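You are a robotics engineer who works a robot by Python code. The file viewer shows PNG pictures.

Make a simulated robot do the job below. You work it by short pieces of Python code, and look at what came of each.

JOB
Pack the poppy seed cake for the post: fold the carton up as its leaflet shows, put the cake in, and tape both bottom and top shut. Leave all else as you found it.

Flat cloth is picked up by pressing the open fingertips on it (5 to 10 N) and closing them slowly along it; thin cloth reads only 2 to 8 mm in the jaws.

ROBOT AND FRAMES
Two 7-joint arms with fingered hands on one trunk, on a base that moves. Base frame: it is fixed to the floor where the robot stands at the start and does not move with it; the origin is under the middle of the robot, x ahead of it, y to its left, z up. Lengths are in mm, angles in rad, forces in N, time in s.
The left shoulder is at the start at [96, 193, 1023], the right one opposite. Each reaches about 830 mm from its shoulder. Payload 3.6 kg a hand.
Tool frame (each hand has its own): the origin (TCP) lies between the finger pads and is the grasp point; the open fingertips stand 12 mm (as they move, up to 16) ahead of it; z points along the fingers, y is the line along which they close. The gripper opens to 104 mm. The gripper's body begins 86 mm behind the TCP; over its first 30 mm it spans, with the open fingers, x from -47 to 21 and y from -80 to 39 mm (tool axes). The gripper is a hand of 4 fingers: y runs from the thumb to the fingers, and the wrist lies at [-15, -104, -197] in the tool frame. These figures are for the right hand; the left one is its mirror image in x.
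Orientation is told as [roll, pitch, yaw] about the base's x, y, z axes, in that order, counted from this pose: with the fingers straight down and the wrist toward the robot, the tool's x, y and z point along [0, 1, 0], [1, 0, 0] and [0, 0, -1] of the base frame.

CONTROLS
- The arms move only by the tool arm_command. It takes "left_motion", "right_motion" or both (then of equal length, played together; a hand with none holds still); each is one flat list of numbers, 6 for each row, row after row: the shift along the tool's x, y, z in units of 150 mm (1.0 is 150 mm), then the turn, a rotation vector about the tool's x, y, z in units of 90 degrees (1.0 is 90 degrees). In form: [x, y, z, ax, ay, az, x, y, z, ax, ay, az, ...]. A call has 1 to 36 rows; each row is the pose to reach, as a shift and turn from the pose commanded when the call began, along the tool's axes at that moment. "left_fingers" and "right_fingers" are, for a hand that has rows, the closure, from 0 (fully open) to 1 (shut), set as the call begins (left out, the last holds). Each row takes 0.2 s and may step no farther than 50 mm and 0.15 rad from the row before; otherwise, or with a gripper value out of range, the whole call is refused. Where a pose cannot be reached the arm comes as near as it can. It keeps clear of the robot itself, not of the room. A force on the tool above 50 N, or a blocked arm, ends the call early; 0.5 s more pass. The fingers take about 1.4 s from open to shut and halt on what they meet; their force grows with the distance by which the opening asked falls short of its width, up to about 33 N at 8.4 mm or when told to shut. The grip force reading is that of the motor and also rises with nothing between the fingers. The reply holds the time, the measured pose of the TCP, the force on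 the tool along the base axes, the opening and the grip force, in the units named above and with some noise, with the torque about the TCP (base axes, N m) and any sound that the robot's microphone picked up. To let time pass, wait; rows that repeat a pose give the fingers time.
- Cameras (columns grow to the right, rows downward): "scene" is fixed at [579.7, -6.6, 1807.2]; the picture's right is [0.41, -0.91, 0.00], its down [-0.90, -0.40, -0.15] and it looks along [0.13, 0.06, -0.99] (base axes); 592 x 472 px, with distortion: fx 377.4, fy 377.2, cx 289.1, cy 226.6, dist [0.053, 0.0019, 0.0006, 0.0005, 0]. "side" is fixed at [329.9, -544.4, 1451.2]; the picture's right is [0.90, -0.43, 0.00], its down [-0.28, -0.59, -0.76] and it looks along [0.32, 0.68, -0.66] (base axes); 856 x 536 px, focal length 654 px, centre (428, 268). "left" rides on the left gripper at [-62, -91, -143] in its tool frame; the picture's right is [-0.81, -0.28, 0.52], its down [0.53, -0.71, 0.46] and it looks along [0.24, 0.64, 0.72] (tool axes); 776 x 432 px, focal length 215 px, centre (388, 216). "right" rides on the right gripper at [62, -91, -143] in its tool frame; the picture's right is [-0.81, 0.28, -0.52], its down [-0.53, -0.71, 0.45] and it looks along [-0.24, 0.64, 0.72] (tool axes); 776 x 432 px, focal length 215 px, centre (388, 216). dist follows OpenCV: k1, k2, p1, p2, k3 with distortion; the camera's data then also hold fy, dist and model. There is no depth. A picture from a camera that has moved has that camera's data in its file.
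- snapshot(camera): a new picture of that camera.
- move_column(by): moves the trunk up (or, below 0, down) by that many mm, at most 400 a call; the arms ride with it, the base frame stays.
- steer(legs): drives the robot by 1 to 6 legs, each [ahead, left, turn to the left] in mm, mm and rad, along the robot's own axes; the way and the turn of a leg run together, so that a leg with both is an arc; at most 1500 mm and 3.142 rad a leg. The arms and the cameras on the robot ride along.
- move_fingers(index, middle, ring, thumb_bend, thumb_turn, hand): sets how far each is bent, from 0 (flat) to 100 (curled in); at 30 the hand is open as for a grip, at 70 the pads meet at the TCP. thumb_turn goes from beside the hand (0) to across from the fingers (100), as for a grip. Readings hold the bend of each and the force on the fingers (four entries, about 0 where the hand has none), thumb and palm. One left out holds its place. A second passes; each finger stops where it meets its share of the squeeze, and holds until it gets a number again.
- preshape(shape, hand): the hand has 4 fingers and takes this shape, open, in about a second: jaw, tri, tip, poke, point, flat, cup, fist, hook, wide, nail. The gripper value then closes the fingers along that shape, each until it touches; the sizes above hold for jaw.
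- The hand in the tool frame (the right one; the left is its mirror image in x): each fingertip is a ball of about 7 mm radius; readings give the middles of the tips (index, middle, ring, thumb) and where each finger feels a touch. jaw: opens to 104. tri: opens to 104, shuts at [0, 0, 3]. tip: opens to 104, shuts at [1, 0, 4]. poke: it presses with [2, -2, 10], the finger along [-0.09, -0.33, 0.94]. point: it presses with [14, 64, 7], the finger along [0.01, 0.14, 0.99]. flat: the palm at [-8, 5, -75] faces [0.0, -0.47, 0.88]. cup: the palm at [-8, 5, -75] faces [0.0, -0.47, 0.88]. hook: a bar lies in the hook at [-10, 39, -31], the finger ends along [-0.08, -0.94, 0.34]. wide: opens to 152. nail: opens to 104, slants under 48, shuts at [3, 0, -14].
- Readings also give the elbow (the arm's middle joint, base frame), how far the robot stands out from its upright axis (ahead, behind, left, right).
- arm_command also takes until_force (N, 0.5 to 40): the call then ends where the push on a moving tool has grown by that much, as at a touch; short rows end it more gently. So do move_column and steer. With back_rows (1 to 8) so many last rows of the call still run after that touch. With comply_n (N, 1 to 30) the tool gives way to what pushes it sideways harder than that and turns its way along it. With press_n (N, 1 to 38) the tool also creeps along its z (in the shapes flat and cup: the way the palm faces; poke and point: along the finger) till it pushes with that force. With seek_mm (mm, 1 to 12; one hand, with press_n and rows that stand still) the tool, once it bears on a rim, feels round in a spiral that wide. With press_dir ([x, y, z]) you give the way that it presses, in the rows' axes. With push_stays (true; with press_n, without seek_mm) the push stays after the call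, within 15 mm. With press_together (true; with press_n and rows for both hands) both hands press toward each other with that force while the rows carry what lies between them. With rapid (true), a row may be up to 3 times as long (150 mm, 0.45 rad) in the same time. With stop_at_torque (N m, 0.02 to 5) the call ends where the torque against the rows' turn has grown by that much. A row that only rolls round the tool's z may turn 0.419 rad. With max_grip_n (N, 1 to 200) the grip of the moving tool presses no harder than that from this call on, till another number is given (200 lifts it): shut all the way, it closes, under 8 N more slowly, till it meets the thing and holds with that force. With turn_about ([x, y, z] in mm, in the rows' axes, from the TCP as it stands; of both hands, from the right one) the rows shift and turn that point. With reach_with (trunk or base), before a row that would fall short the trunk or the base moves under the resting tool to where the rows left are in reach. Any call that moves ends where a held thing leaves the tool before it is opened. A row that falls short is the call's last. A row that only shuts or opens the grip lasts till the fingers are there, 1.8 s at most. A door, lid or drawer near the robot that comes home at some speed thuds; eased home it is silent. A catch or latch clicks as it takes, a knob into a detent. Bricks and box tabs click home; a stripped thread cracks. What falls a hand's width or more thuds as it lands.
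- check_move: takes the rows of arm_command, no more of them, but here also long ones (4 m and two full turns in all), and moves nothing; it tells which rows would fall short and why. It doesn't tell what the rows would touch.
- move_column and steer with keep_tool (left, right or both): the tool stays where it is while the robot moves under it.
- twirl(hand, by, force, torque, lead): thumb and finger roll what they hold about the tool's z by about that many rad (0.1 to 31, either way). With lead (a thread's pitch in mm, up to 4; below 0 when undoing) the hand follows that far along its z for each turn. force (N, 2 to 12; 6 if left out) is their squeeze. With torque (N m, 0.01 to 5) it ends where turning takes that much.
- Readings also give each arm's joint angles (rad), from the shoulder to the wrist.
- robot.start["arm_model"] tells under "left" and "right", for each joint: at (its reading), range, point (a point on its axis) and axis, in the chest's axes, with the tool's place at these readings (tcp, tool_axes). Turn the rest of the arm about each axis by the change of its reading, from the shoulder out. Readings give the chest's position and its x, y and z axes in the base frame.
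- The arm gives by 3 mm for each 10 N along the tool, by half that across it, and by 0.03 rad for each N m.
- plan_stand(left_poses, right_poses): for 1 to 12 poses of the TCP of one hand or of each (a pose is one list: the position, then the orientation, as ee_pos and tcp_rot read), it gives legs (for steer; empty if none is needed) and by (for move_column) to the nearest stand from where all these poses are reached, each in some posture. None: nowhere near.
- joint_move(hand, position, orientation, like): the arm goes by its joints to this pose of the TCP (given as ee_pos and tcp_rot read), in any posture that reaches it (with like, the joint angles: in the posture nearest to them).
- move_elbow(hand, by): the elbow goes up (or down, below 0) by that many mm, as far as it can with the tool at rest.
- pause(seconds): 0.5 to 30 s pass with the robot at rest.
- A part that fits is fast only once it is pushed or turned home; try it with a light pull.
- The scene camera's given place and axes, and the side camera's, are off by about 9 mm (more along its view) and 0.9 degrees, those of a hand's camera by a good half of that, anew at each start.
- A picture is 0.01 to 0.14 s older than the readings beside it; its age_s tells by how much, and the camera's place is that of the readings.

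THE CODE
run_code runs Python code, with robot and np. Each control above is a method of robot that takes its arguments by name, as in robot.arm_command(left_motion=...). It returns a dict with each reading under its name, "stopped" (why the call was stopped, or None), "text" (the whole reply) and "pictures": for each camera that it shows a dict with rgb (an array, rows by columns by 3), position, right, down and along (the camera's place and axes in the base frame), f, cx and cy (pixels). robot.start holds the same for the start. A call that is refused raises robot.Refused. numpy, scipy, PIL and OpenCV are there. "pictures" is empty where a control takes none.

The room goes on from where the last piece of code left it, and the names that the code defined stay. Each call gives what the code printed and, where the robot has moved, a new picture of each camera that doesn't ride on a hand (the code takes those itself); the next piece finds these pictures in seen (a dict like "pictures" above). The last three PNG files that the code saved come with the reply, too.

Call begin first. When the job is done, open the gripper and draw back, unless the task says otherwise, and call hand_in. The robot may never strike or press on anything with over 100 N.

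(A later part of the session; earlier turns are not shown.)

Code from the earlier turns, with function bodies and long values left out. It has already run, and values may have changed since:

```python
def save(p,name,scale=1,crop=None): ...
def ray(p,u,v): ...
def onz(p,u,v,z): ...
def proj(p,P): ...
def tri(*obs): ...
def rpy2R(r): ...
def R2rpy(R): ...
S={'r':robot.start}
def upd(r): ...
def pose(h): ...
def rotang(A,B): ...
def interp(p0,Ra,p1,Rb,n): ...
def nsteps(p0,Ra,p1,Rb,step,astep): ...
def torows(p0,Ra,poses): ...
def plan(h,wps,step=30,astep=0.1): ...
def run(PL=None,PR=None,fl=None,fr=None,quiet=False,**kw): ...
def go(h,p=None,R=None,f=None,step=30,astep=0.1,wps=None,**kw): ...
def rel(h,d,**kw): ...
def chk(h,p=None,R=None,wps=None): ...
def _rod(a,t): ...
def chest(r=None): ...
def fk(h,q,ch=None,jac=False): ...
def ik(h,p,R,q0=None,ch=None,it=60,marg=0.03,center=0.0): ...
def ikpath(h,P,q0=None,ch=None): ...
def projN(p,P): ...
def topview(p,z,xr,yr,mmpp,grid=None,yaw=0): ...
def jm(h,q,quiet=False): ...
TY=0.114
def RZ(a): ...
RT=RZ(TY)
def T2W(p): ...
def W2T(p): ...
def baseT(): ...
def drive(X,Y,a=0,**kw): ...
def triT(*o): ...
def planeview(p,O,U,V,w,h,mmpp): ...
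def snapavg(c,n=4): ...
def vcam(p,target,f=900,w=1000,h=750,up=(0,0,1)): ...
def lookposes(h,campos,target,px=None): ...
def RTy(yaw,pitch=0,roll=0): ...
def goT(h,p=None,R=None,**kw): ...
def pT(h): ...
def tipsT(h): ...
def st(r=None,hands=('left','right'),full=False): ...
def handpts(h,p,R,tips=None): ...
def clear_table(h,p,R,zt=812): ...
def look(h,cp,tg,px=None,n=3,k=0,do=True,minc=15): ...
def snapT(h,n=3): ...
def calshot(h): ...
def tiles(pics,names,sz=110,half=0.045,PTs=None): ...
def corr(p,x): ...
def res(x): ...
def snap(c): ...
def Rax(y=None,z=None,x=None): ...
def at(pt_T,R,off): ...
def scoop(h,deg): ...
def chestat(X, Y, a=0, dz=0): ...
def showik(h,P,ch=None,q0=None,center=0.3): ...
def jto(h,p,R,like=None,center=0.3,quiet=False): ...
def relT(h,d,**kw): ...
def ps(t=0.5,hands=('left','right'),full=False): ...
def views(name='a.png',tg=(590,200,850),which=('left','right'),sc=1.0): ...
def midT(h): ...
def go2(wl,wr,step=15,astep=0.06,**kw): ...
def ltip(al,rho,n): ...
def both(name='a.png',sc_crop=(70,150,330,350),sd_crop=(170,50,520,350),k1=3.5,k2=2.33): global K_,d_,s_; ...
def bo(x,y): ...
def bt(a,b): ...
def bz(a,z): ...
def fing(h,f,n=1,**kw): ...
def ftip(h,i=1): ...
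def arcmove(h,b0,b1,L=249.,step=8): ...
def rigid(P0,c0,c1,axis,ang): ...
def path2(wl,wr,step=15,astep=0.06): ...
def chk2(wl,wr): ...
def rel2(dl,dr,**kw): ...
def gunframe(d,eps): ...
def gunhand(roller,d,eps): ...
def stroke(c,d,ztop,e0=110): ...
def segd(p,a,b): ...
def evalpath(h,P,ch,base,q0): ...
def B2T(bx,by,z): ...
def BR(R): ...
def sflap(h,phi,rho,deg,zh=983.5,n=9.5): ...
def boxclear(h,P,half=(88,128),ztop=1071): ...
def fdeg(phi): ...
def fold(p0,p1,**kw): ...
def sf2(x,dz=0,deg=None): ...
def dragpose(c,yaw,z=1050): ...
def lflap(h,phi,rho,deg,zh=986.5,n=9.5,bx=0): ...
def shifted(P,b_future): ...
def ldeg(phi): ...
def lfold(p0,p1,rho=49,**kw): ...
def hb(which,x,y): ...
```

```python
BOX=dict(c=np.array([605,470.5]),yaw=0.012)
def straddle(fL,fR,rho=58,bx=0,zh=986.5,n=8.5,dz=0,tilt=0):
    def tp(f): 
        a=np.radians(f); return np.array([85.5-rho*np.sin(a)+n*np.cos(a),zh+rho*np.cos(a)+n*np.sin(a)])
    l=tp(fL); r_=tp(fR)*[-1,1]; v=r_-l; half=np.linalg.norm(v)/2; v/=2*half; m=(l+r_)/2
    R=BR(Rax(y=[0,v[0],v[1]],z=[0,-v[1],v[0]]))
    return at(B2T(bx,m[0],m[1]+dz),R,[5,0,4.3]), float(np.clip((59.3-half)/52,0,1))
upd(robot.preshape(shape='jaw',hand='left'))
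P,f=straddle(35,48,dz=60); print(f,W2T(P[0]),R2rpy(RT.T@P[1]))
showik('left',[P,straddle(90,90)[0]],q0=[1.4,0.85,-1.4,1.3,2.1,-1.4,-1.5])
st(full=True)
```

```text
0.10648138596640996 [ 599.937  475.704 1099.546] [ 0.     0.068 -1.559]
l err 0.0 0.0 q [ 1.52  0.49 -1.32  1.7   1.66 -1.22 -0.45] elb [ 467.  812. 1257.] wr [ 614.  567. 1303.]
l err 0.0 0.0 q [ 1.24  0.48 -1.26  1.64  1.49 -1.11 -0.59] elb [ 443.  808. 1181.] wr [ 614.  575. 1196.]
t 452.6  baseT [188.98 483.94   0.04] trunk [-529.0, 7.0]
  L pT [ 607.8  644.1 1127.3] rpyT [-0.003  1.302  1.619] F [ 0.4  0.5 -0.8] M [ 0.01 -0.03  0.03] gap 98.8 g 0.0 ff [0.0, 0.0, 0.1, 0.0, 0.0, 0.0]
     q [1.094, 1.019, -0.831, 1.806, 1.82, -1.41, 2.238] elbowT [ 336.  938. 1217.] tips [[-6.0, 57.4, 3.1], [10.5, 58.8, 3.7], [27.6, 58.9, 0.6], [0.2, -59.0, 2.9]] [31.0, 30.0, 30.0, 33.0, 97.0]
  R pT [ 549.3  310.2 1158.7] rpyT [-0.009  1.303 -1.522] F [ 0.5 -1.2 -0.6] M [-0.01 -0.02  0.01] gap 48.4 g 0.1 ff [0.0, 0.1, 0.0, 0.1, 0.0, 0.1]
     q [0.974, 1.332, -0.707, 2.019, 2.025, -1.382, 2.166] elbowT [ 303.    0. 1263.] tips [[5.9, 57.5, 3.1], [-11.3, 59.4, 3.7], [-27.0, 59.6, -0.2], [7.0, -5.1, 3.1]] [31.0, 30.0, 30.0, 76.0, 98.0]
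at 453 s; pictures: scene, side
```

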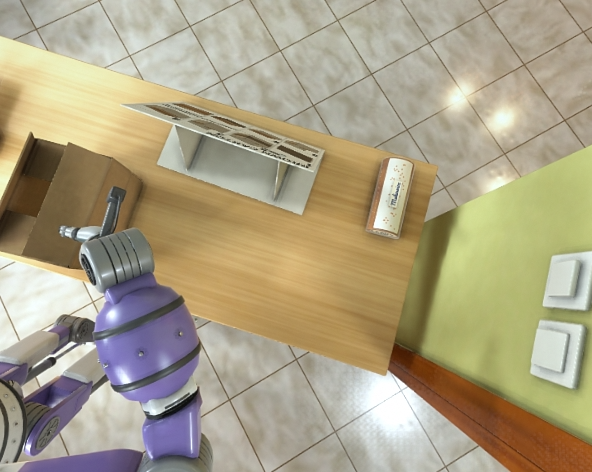

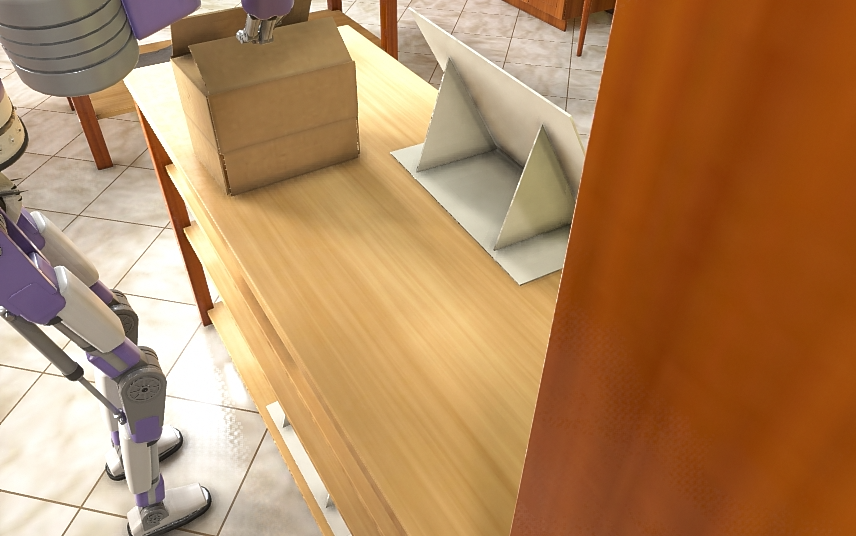

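```python
upd(robot.preshape(shape='jaw',hand='right'))
relT('right',[-40,-70,0],step=25,quiet=True)
jto('right',T2W([500,200,1040]),RTy(0.35,-0.45,0),like=[0,0.4,0,2.2,0,-1.0,0])
relT('left',[-30,40,50],step=25,quiet=True)
jto('left',T2W([590,620,1160]),P[1],like=[1.52,0.7,-1.32,1.7,1.66,-1.22,-0.45])
go('left',*P,f=0.0,step=20)
views('b.png')
```

```text
t 457.8  baseT [188.98 483.94   0.04] trunk [-529.0, 7.0]
  R pT [ 500.7  199.6 1039.3] rpyT [ 0.004 -0.451  0.351] F [-0.2 -0.6 -0.1] M [0.02 0.02 0.02] gap 97.8 g 0.1 ff [0.0, 0.0, 0.1, 0.0, 0.0, 0.0]
     q [-0.464, 0.394, 0.682, 2.47, 1.141, -0.991, -0.403] elbowT [  68.  151. 1064.] tips [[6.0, 56.5, 2.4], [-11.3, 59.4, 3.7], [-28.1, 59.6, -0.1], [-0.5, -60.0, 1.0]] [31.0, 30.0, 30.0, 33.0, 97.0]
t 462.3  baseT [188.98 483.94   0.04] trunk [-529.0, 7.0]
  L pT [ 589.6  620.6 1158.8] rpyT [-0.002  0.067 -1.557] F [-0.3 -0.7  0.5] M [-0.01  0.03  0.01] gap 103.1 g 0.0 ff [0.0, 0.1, 0.0, 0.0, 0.0, 0.0]
     q [1.564, 0.852, -1.178, 1.794, 1.888, -1.401, -0.663] elbowT [ 403.  905. 1284.] tips [[-6.0, 55.9, 3.6], [10.5, 58.8, 3.7], [27.6, 58.9, 0.6], [0.2, -59.0, 2.9]] [31.0, 30.0, 30.0, 30.0, 97.0]
t 464.4  baseT [188.97 483.85   0.04] trunk [-529.0, 7.0]
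  L pT [ 599.1  473.6 1101.5] rpyT [-0.002  0.067 -1.557] F [-0.7 -0.5 -0.8] M [-0.01  0.02  0.  ] gap 103.1 g 0.0 ff [0.1, 0.0, 0.0, 0.0, 0.1, 0.0]
at 465 s; pictures: scene, side, b.png
```

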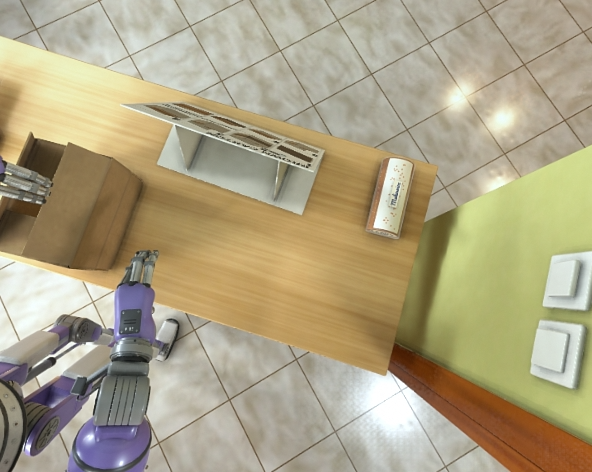

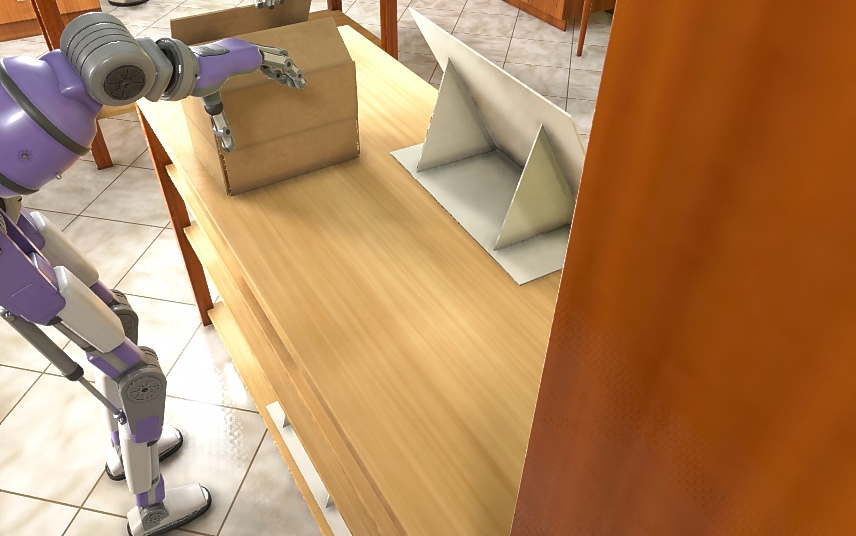

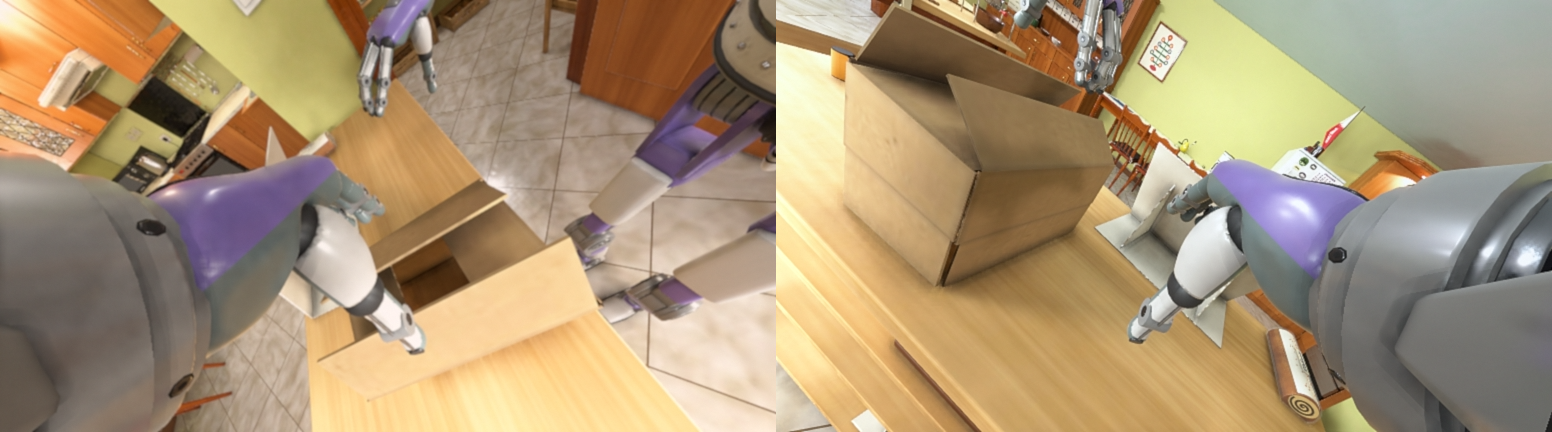

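```python
a=snap('left'); b=snap('right')
lt=triT((a,569,236),(b,117,3)); rt=triT((a,506,196),(b,171,75)); lh=triT((a,598,308),(b,72,65)); rh=triT((a,483,180),(b,201,171))
print(lt,rt,lh,rh)
fL=np.degrees(np.arctan2(lh[0][1]-lt[0][1],lt[0][2]-986.5)); fR=np.degrees(np.arctan2(rt[0][1]-rh[0][1],rt[0][2]-986.5)); print(fL,fR)
```

```text
(array([ 477.7,  513. , 1061.3]), [0.5, 0.5]) (array([ 484.9,  450.5, 1039.3]), [0.0, 0.0]) (array([474.8, 557.9, 978.7]), [0.6, 0.6]) (array([480.1, 385. , 984.9]), [1.0, 1.0])
30.975019708557713 51.12747403191015
at 467 s; pictures: none, as the robot has not moved
```

```python
BOX=dict(c=np.array([605,472.]),yaw=0.012)
def sstep(fL,fR,rho=62,rows=3,**kw):
    P,f=straddle(fL,fR,rho,**kw); p,R=pose('left')
    n=max(rows,nsteps(p,R,P[0],P[1],15,0.05))
    r=run(PL=interp(p,R,P[0],P[1],n),fl=f,quiet=True)
    print(round(fL),round(fR),'f',round(f,2),'F',W2T(r['left_force']).round(1),r['left_finger forces'],tipsT('left')[[1,3]].round().tolist(),r['stopped'] or '')
    return r
sstep(27,46,dz=15); sstep(27,46)
for t in np.linspace(0,0.7,8)[1:]:
    r=sstep(31+59*t,50+40*t)
    if abs(W2T(r['left_force'])[1])>4.5: break
ps(hands=['left']); views('b.png')
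```

```text
27 46 f 0.06 F [-0.7  0.4  0.1] [0.0, 0.0, 0.0, 0.1, 0.1, 0.0] [[612.0, 426.0, 1051.0], [600.0, 537.0, 1062.0]] 
27 46 f 0.06 F [ 0.   0.4 -0.2] [0.1, 0.0, 0.1, 0.1, 0.0, 0.0] [[612.0, 427.0, 1035.0], [600.0, 538.0, 1046.0]] 
37 54 f 0.22 F [-0.8  0.2  1.8] [1.1, 0.2, 0.1, 0.0, 1.8, 0.0] [[613.0, 428.0, 1031.0], [600.0, 528.0, 1043.0]] 
43 58 f 0.3 F [1.  0.6 3.6] [1.8, 0.0, 0.0, 0.1, 2.1, 0.0] [[611.0, 430.0, 1027.0], [599.0, 528.0, 1040.0]] 
49 62 f 0.37 F [-0.6  1.4  5.4] [2.4, 0.0, 0.1, 0.0, 2.7, 0.1] [[612.0, 428.0, 1022.0], [600.0, 526.0, 1035.0]] 
55 66 f 0.44 F [-0.9  1.5  6.6] [2.6, 0.1, 0.0, 0.0, 3.2, 0.1] [[612.0, 427.0, 1019.0], [601.0, 525.0, 1033.0]] 
60 70 f 0.5 F [-0.4  1.5  8. ] [3.4, 0.6, 0.1, 0.0, 4.3, 0.0] [[612.0, 427.0, 1014.0], [599.0, 526.0, 1027.0]] 
66 74 f 0.56 F [-0.5  1.6 11.1] [2.2, 2.5, 0.1, 0.0, 5.2, 0.0] [[613.0, 426.0, 1011.0], [600.0, 525.0, 1024.0]] 
72 78 f 0.6 F [-0.1  1.9 12.3] [1.7, 3.4, 0.0, 0.0, 6.8, 0.0] [[613.0, 424.0, 1007.0], [599.0, 525.0, 1018.0]] 
t 478.0  baseT [188.98 483.94   0.04] trunk [-529.0, 7.0]
  L pT [ 600.3  471.9 1016.2] rpyT [-0.002  0.103 -1.558] F [-0.2  2.1 12.6] M [ 0.11 -0.03  0.04] gap 89.3 g 4.6 ff [1.6, 3.3, 0.0, 0.1, 6.7, 0.1]
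   left_touch : [[-8.9, 47.2, 11.6], [9.6, 49.6, 12.1], None, [0.7, -48.7, 7.0]]
at 478 s; pictures: scene, side, b.png
```

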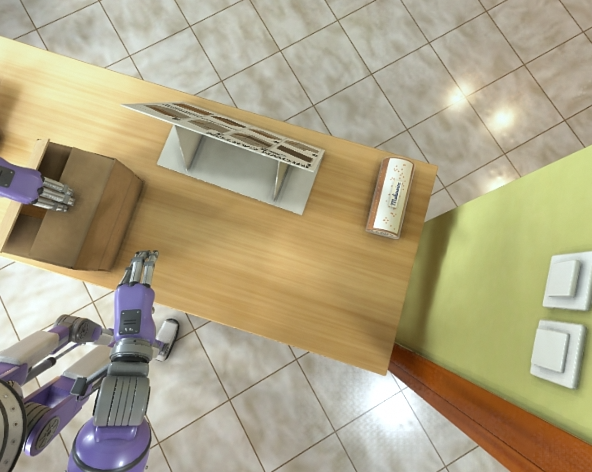

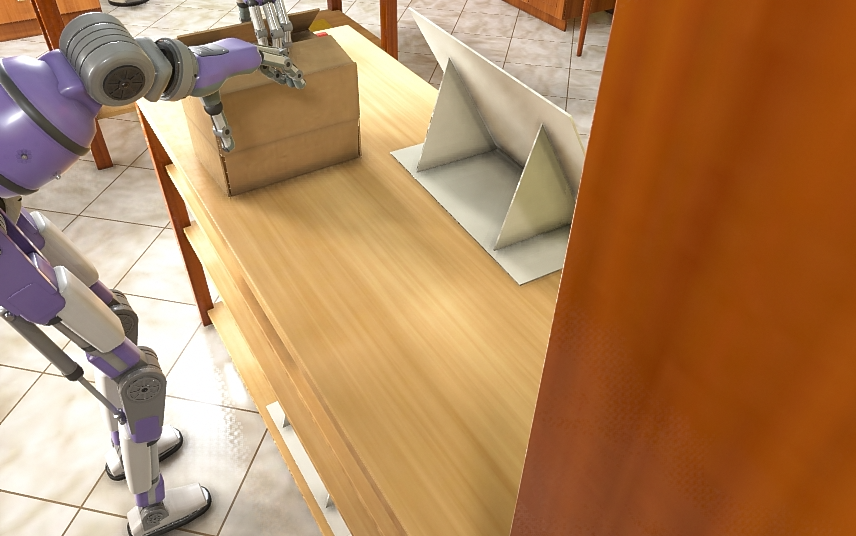

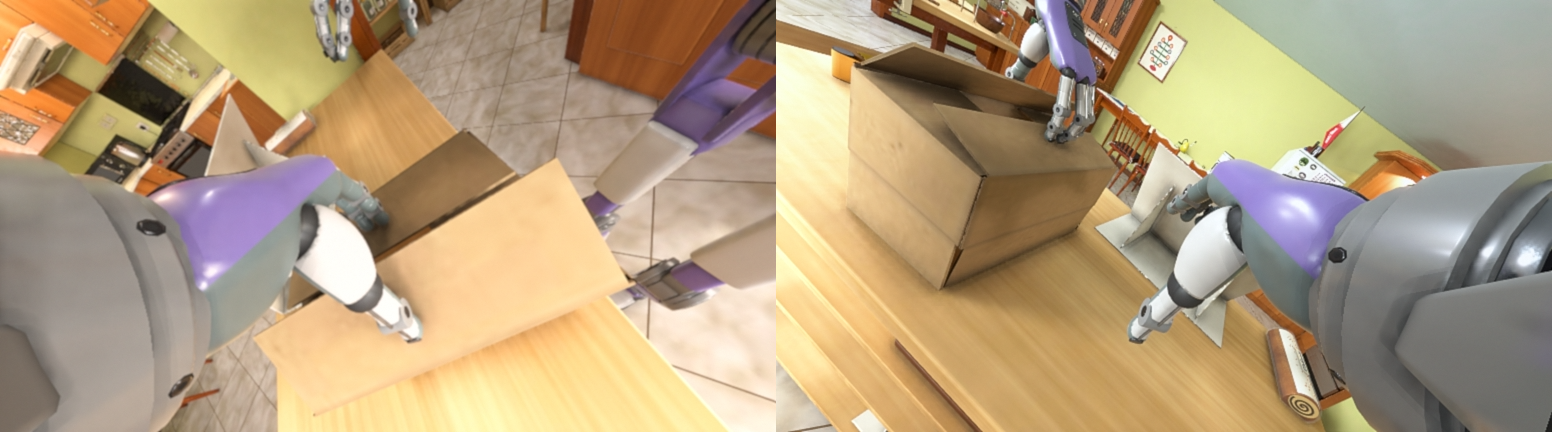

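```python
p,R=pose('left'); R1=BR(Rax(y=[0,-1,0],z=[0,0,-1]))
go('left',T2W([600,476,1004]),R1,step=2.5,astep=0.02,quiet=True); ps(hands=['left']); print(tipsT('left').round())
views('b.png')
```

```text
t 482.3  baseT [188.98 483.94   0.04] trunk [-529.0, 7.0]
  L pT [ 601.3  476.8 1006.1] rpyT [ 0.003  0.005 -1.562] F [-0.3  1.2 17.3] M [0.36 0.04 0.04] gap 80.4 g 12.1 ff [2.9, 1.3, 0.1, 0.1, 13.1, 0.1]
   left_touch : [[-9.9, 46.0, 12.4], [9.3, 46.9, 12.5], None, [0.8, -45.7, 8.1]]
[[ 596.  435. 1002.]
 [ 613.  431. 1003.]
 [ 629.  434. 1006.]
 [ 601.  525. 1003.]]
at 483 s; pictures: scene, side, b.png
```

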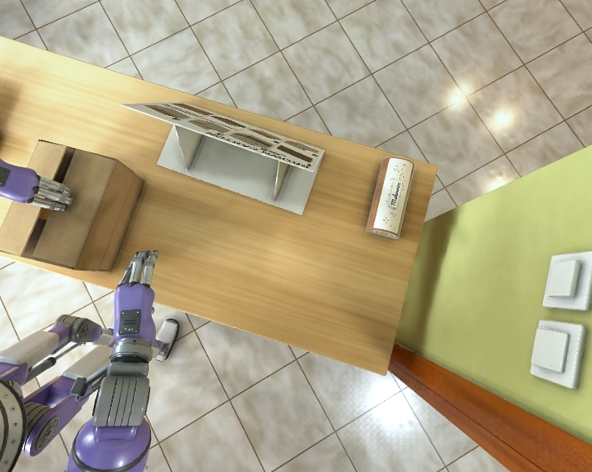

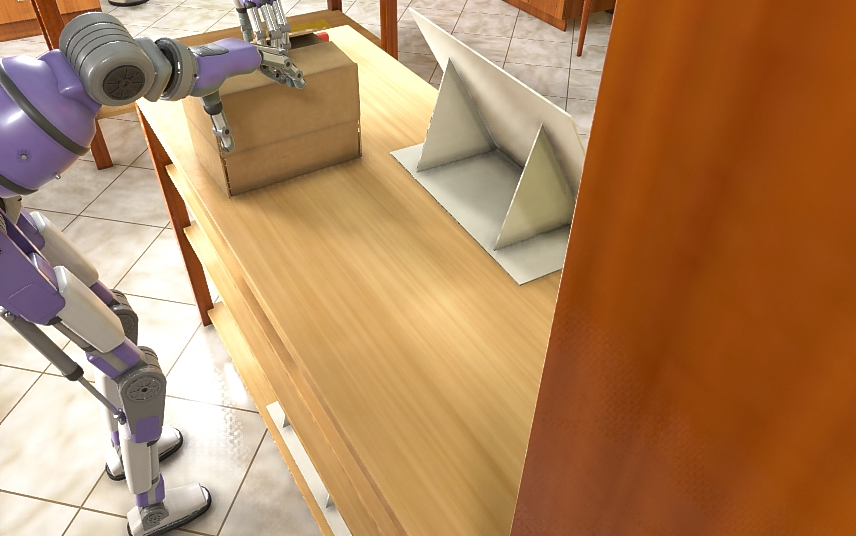

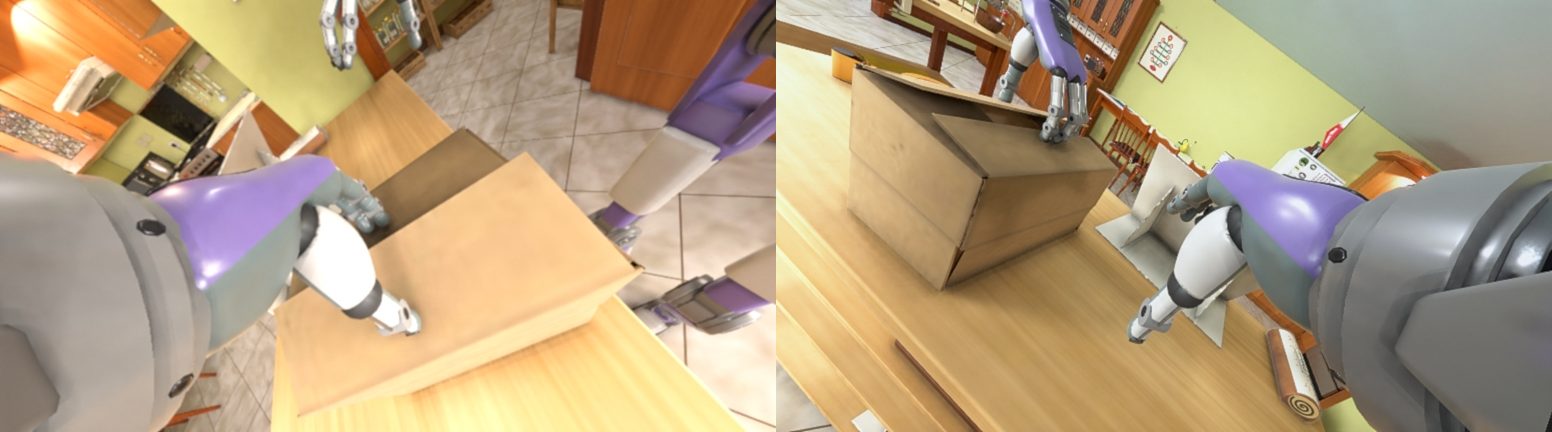

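```python
relT('left',[0,2,-5],step=2,quiet=True); ps(hands=['left']); print(tipsT('left').round())
relT('left',[0,0,25],step=4,quiet=True)
relT('left',[0,0,50],step=10,f=0.45,quiet=True); ps(hands=['left'])
views('b.png')
```

```text
t 485.9  baseT [188.98 483.94   0.04] trunk [-529.0, 7.0]
  L pT [ 603.1  478.6 1004.2] rpyT [ 0.005  0.004 -1.559] F [-1.   1.9 22.4] M [ 0.48 -0.06  0.07] gap 37.6 g 0.8 ff [3.0, 3.6, 0.2, 0.1, 18.0, 0.0]
   left_touch : [[-7.9, 29.2, -21.2], [10.9, 52.9, -19.3], None, [2.8, -30.8, 9.8]]
[[ 598.  454. 1000.]
 [ 614.  456. 1001.]
 [ 632.  458. 1004.]
 [ 604.  509. 1001.]]
t 489.6  baseT [188.98 483.94   0.04] trunk [-530.0, 7.0]
  L pT [ 599.7  479.4 1063.7] rpyT [-0.002  0.    -1.562] F [ 0.3 -0.2 -0.1] M [-0.03  0.    0.02] gap 56.9 g 0.0 ff [0.0, 0.0, 0.0, 0.0, 0.0, 0.0]
at 490 s; pictures: scene, side, b.png
```

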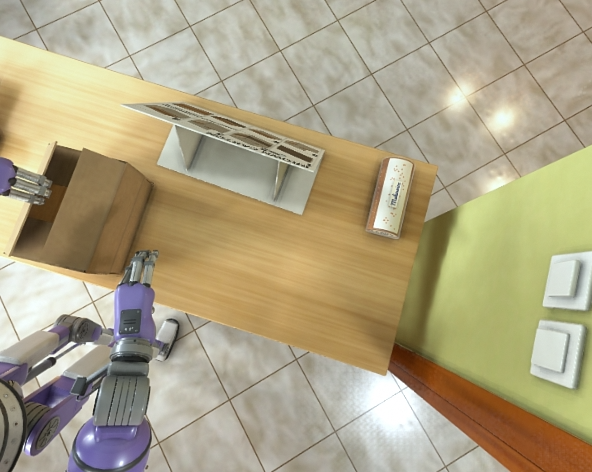

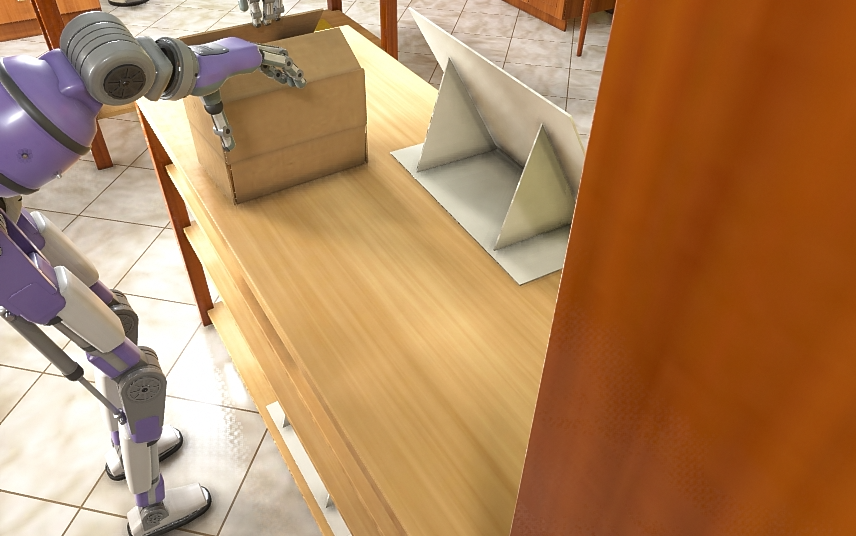

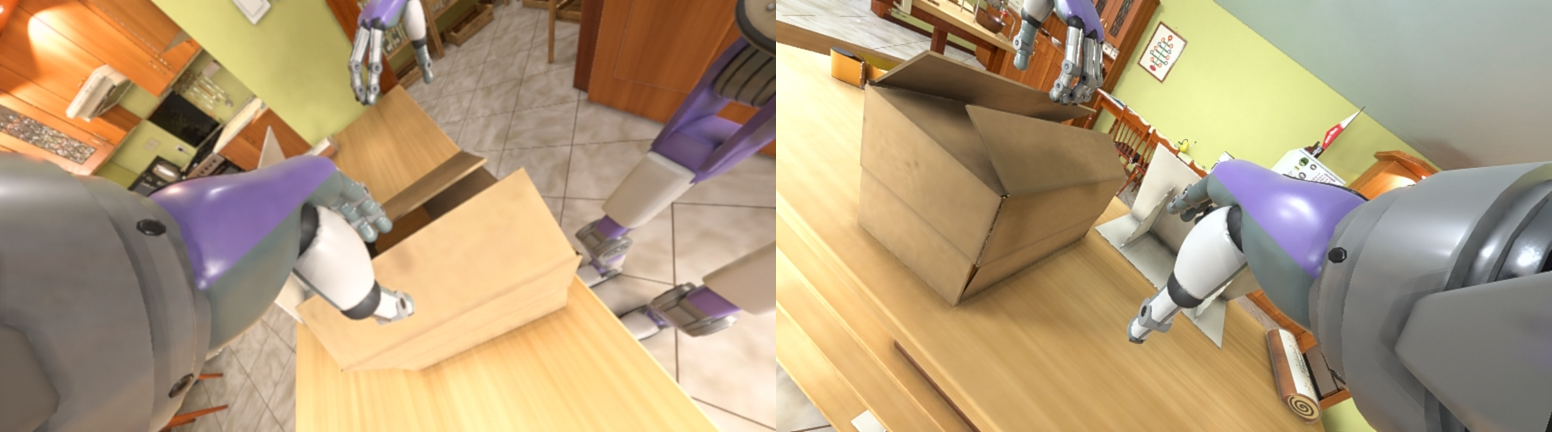

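```python
a=snap('left'); b=snap('right')
lt=triT((a,524,167),(b,148,50)); rt=triT((a,487,160),(b,190,104)); lh=triT((a,583,257),(b,88,87)); rh=triT((a,461,151),(b,226,196))
print(lt,rt,lh,rh)
fL=np.degrees(np.arctan2(lh[0][1]-lt[0][1],lt[0][2]-986.5)); fR=np.degrees(np.arctan2(rt[0][1]-rh[0][1],rt[0][2]-986.5)); print(fL,fR)
save(vcam(b,T2W([480,440,920]),700,900,700),'b.png')
both(sc_crop=(0,110,200,310),sd_crop=(130,0,430,220),k1=3.5,k2=3)
```

```text
(array([ 475.4,  464.5, 1048.7]), [0.6, 0.6]) (array([ 484.4,  422.4, 1029.8]), [1.2, 1.2]) (array([469.8, 521.2, 977.8]), [0.5, 0.5]) (array([482.3, 348.3, 984.6]), [1.6, 1.6])
42.35153648470256 59.70031349337939
at 493 s; pictures: b.png, a.png
```

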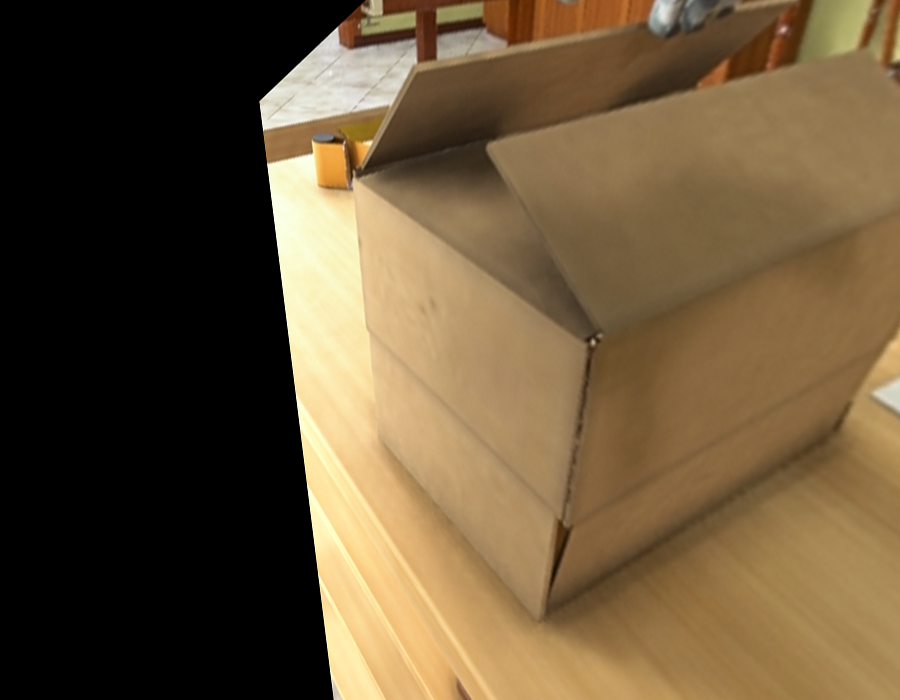

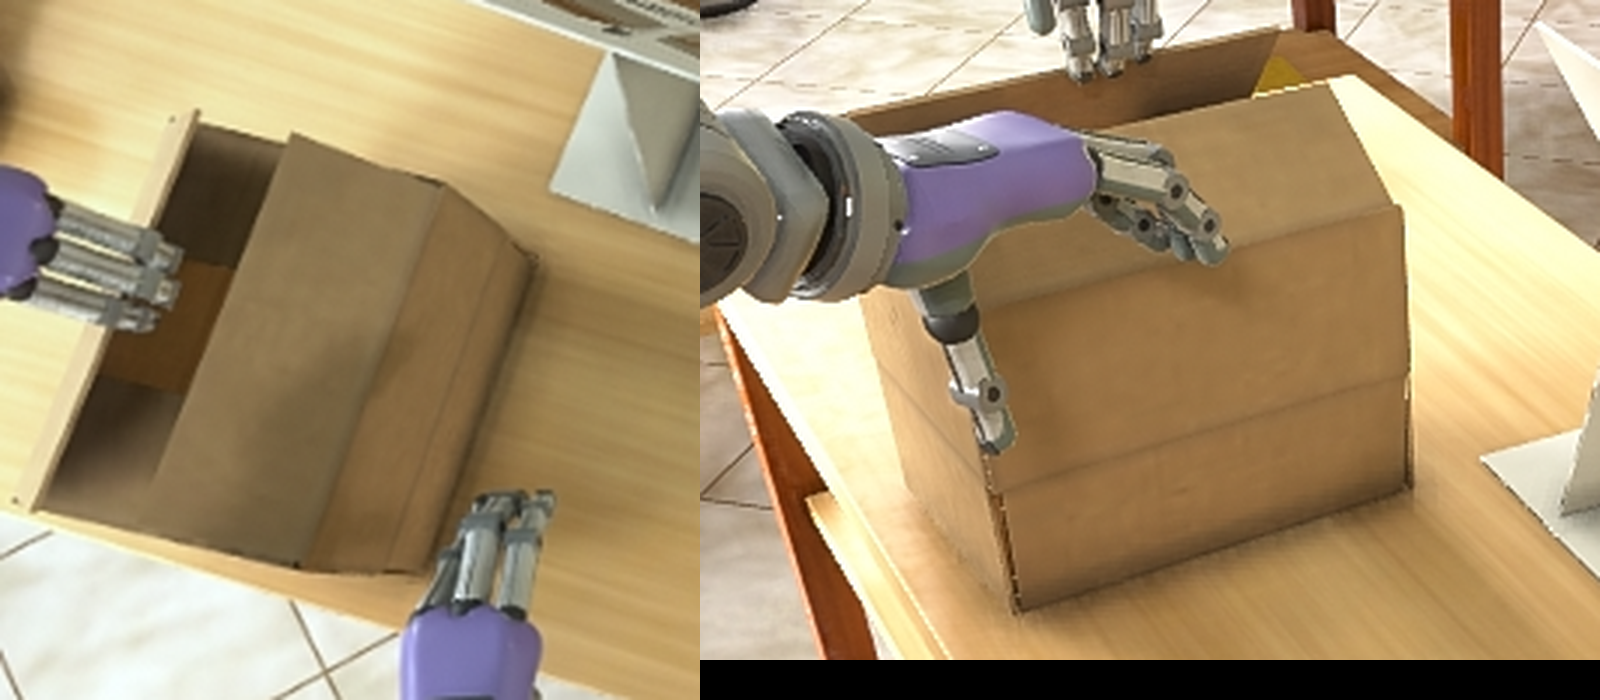

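```python
relT('left',[0,60,40],step=20,quiet=True)
Rw=Rax(y=[1,0,0],z=[0,1,0])
wps=[(T2W([560,230,980]),Rax(y=[1,0,0.1],z=[0.1,0.7,-0.7])),(T2W([605,290,935]),Rw)]
print(chk('right',wps=wps)[:150])
go('right',wps=wps,step=20); 
goT('right',[605,330,930],Rw,step=10,quiet=True)
goT('right',[600,420,930],Rw,step=6); ps(hands=['right'])
both(sc_crop=(0,110,200,310),sd_crop=(130,0,430,220),k1=3.5,k2=3)
```

```text
every row is in reach
right fingertips at the last pose, as now bent (base frame): [[625.0, 367.0, 942.0], [627.0, 368.0, 925.0], [628.0, 364.0, 908.0
t 499.8  baseT [188.98 483.94   0.04] trunk [-530.0, 7.0]
  R pT [605.7 292.  935. ] rpyT [ 1.574 -0.002  0.005] F [-0.  -0.1  0.3] M [-0.   -0.01  0.  ] gap 97.8 g 0.1 ff [0.0, 0.1, 0.0, 0.0, 0.0, 0.0]
t 504.8  baseT [188.98 483.94   0.04] trunk [-530.0, 7.0]
  R pT [598.2 420.1 931.2] rpyT [ 1.569 -0.004  0.003] F [ 0.1 -0.5  0. ] M [-0.01  0.    0.  ] gap 97.9 g 0.0 ff [0.0, 0.1, 0.0, 0.1, 0.1, 0.0]
t 505.3  baseT [188.98 483.94   0.04] trunk [-530.0, 7.0]
  R pT [598.5 419.9 931.1] rpyT [ 1.569 -0.002  0.003] F [ 0.2 -0.1  0. ] M [-0.   -0.01  0.01] gap 97.9 g 0.1 ff [0.0, 0.0, 0.0, 0.0, 0.1, 0.1]
at 506 s; pictures: scene, side, a.png
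```

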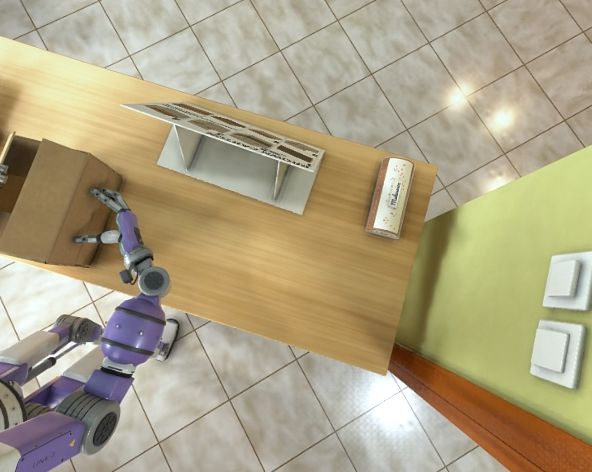

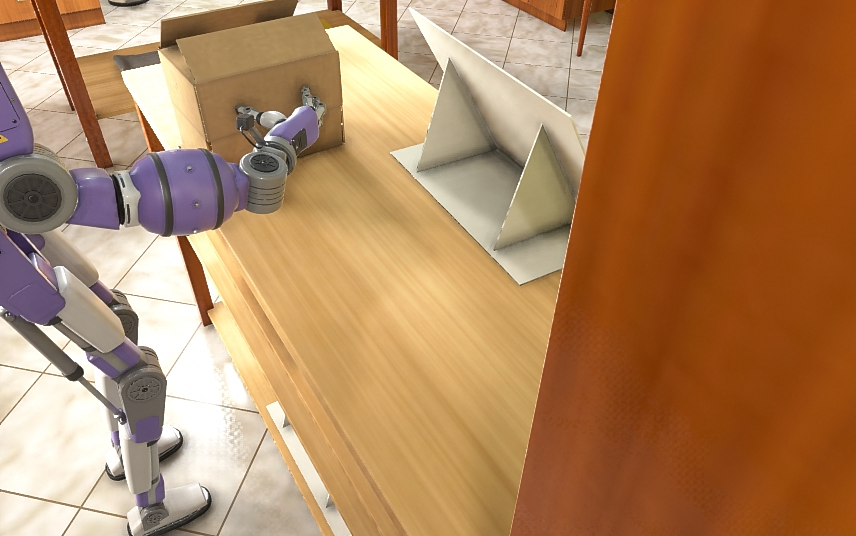

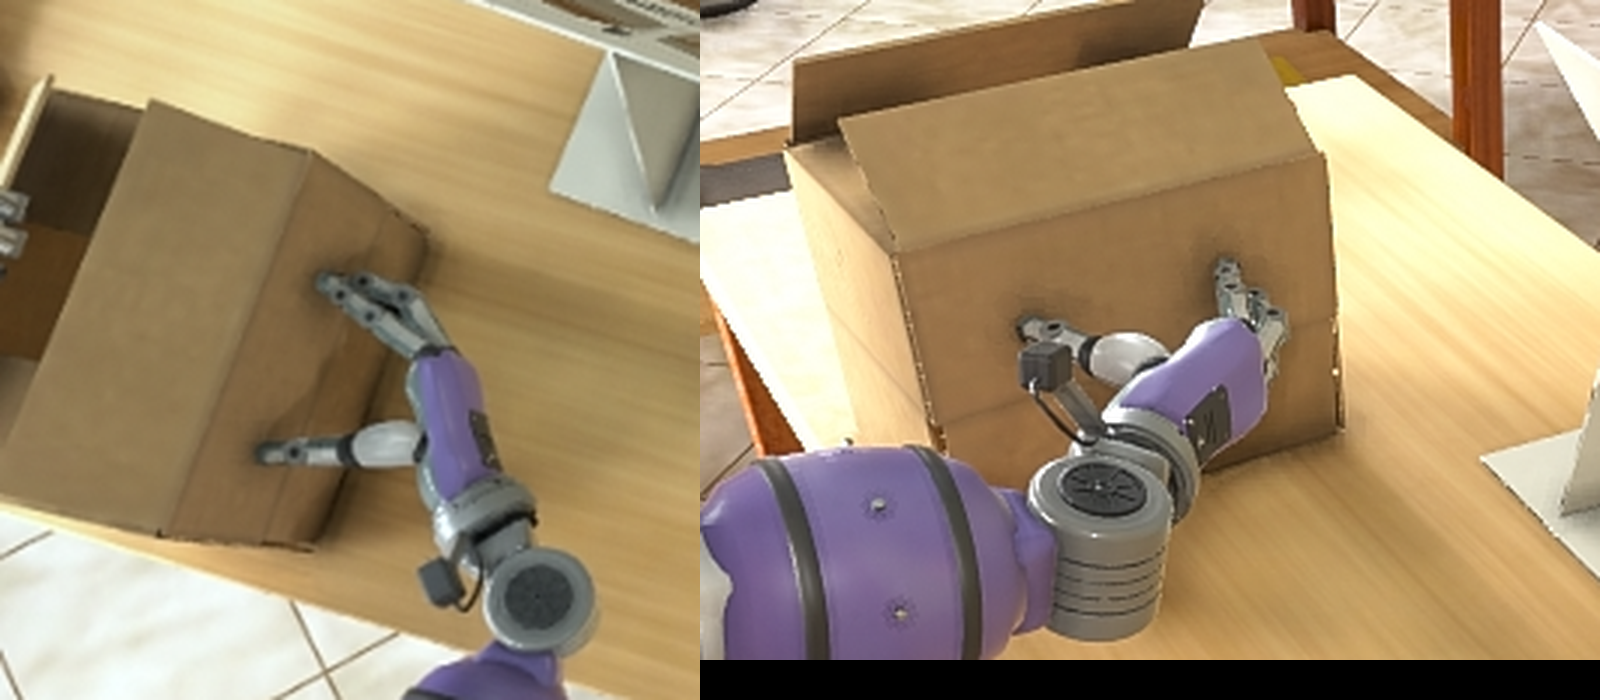

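```python
print('far right top',bt((313,149),(1324,154)),'near right top',bt((160,535),(893,253)))
print('left flap tip',bt((50,76),(1203,2)), 'right tip',bt((150,100),(1259,39)))
fing('left',0.5,4); print(S['r']['left_fingertips'])
```

```text
far right top (array([728.3, 437. , 985.3]), [1.4, 1.4]) near right top (array([475.2, 432.8, 985.8]), [0.5, 0.5])
left flap tip (array([ 715.4,  565.6, 1035.3]), [1.6, 1.6]) right tip (array([ 722.1,  508.5, 1030.3]), [1.1, 1.1])
[[-6.1, 33.0, 4.2], [11.1, 33.5, 4.1], [27.4, 33.9, 0.1], [0.6, -33.4, 2.7]]
at 509 s; pictures: scene, side
```

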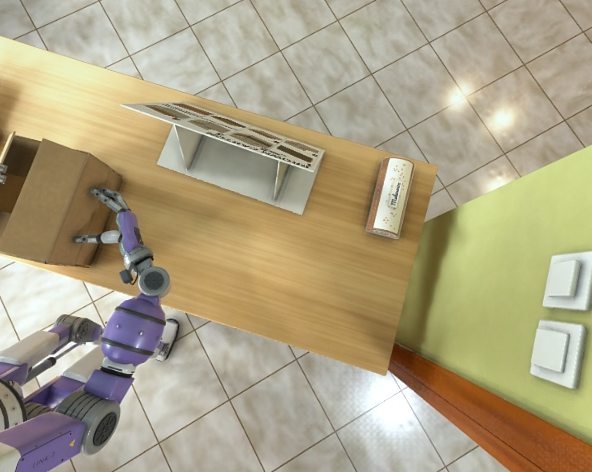

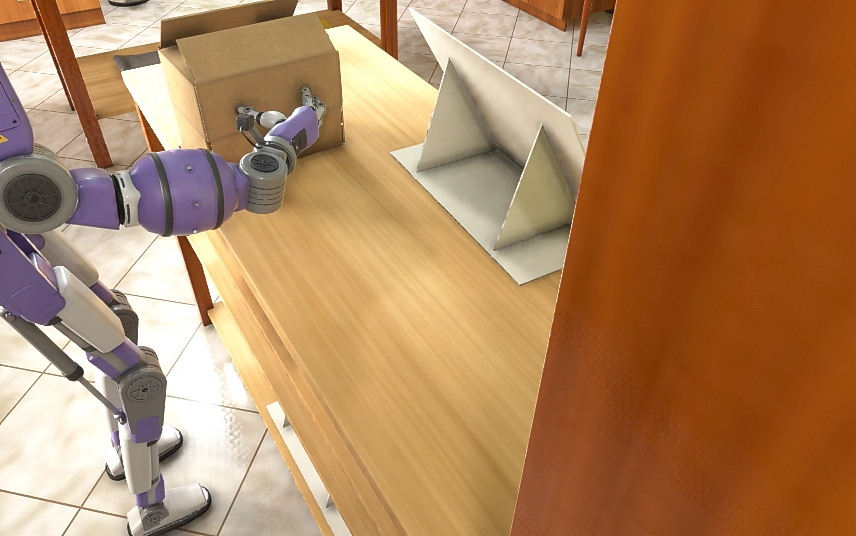

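```python
BOX=dict(c=np.array([600.3,521.]),yaw=0.016)
TH=np.array([0.6,-33.4,2.7])
def tharc(phi,rho=58,n=9,dz=0,bx=0):
    a=np.radians(phi); return at(B2T(bx,85.5-rho*np.sin(a)+n*np.cos(a),986.5+rho*np.cos(a)+n*np.sin(a)+dz),BR(Rax(y=[0,-1,0],z=[0,0,-1])),TH)
go('left',wps=[tharc(36,dz=30),tharc(36)],step=12,quiet=True); st(hands=['left'])
go('left',wps=[tharc(x) for x in np.arange(40,71,5)],step=6,quiet=True); ps(); print(tipsT('left').round())
go('left',wps=[tharc(x) for x in np.arange(75,91,5)],step=4,quiet=True); ps(); print(tipsT('left').round())
views('b.png')
```

```text
t 512.5  baseT [188.98 483.94   0.04] trunk [-530.0, 7.0]
  L pT [ 599.   548.  1042.9] rpyT [-0.004  0.001 -1.555] F [-0.5 -0.1  0.3] M [-0.01 -0.02 -0.03] gap 52.4 g 0.0 ff [0.0, 0.1, 0.0, 0.0, 0.0, 0.0]
t 515.1  baseT [188.88 483.96   0.04] trunk [-530.0, 7.0]
  L pT [ 599.3  521.5 1020. ] rpyT [ 0.007  0.005 -1.551] F [-0.1  2.5  5.3] M [0.07 0.02 0.03] gap 43.3 g 5.8 ff [2.2, 0.1, 0.0, 0.0, 5.2, 0.1]
  R pT [599.5 419.4 929.5] rpyT [ 1.566  0.    -0.003] F [-0.9 -3.9  0.3] M [-0.02  0.   -0.16] gap 96.6 g 0.2 ff [0.0, 2.6, 0.1, 0.0, 0.6, 0.0]
   left_touch : [[-9.7, 29.7, 12.1], None, None, [-2.1, -29.9, 11.2]]
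   right_touch : [None, [-7.9, 61.6, 12.0], None, [0.2, -59.0, 8.8]]
[[ 594.  494. 1015.]
 [ 610.  493. 1017.]
 [ 628.  488. 1020.]
 [ 599.  548. 1018.]]
t 517.7  baseT [188.98 483.94   0.04] trunk [-530.0, 7.0]
  L pT [ 600.2  513.9 1000.8] rpyT [-0.003 -0.007 -1.56 ] F [ 0.1  0.8 10. ] M [0.01 0.04 0.05] gap 48.2 g 0.9 ff [3.1, 1.6, 0.0, 0.0, 5.2, 0.0]
  R pT [599.  419.8 931.1] rpyT [ 1.567 -0.001  0.004] F [-0.4 -0.8  0.1] M [ 0.01 -0.   -0.01] gap 97.6 g 0.0 ff [0.0, 0.9, 0.1, 0.1, 0.2, 0.1]
   left_touch : [[-10.2, 33.3, 12.1], [8.9, 30.2, 11.2], None, [-4.4, -34.4, 10.9]]
   right_touch : [None, [-7.2, 62.5, 12.2], None, None]
[[ 595.  483.  997.]
 [ 612.  483.  998.]
 [ 628.  480. 1001.]
 [ 598.  545.  999.]]
at 518 s; pictures: scene, side, b.png
```

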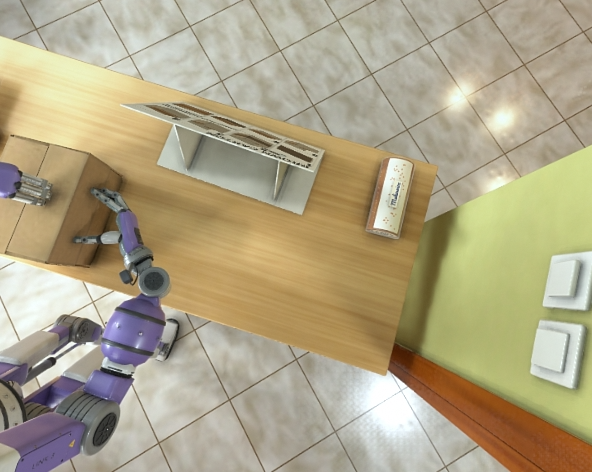

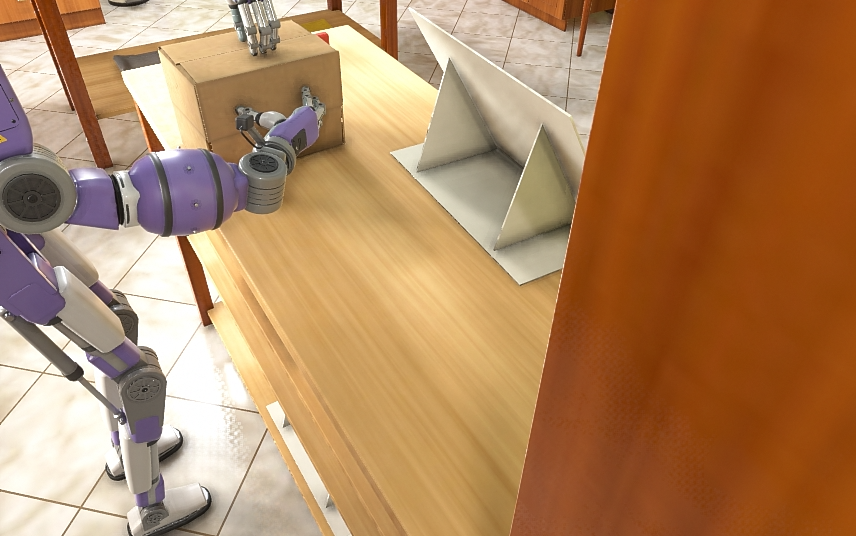

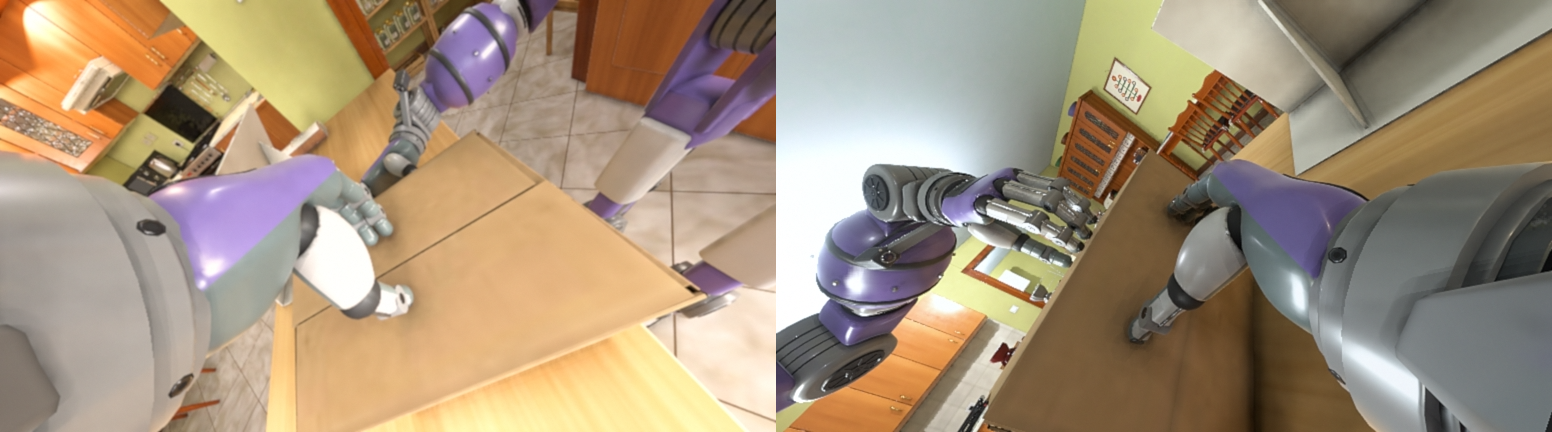

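```python
relT('left',[0,0,-3],step=1,quiet=True); ps(hands=['left']); print(tipsT('left').round(1))
p,R=pose('left'); print([W2T(p+R@np.array(t)).round(1) for t in S['r']['left_touch'] if t is not None])
ps(15,hands=['left'])
both(sc_crop=(0,110,200,310),sd_crop=(130,0,430,220),k1=3.5,k2=3)
a=snap('left'); save(topview(a,987.5,(450,760),(410,630),0.3,50,TY),'b.png')
```

```text
t 521.4  baseT [188.98 483.94   0.04] trunk [-530.0, 7.0]
  L pT [ 599.6  514.6 1001. ] rpyT [-0.003 -0.007 -1.557] F [-0.3  0.7 14.2] M [0.1  0.09 0.04] gap 48.3 g 0.8 ff [3.5, 2.1, 0.0, 0.0, 8.4, 0.0]
   left_touch : [[-9.9, 31.7, 12.2], [8.6, 29.6, 12.0], None, [-5.0, -35.2, 11.1]]
   right_touch : [None, [-8.4, 61.6, 10.6], None, [-0.1, -59.6, 9.0]]
[[ 594.5  483.4  996.7]
 [ 611.3  483.6  997.8]
 [ 627.8  480.6 1001. ]
 [ 598.6  546.6  999.1]]
[array([590.1, 482.7, 989.1]), array([608.6, 485.1, 989.2]), array([594.1, 549.7, 989.7])]
t 536.5  baseT [188.98 483.94   0.04] trunk [-530.0, 7.0]
  L pT [ 599.8  514.8 1001. ] rpyT [-0.001 -0.007 -1.557] F [-0.5  1.  13.7] M [0.1  0.08 0.01] gap 48.3 g 1.0 ff [3.5, 2.2, 0.0, 0.0, 8.3, 0.1]
   left_touch : [[-9.8, 32.1, 11.9], [8.7, 30.1, 12.0], None, [-5.1, -34.2, 10.7]]
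   right_touch : [None, [-6.9, 63.2, 10.5], None, [0.3, -60.6, 9.1]]
at 538 s; pictures: scene, side, a.png, b.png
```

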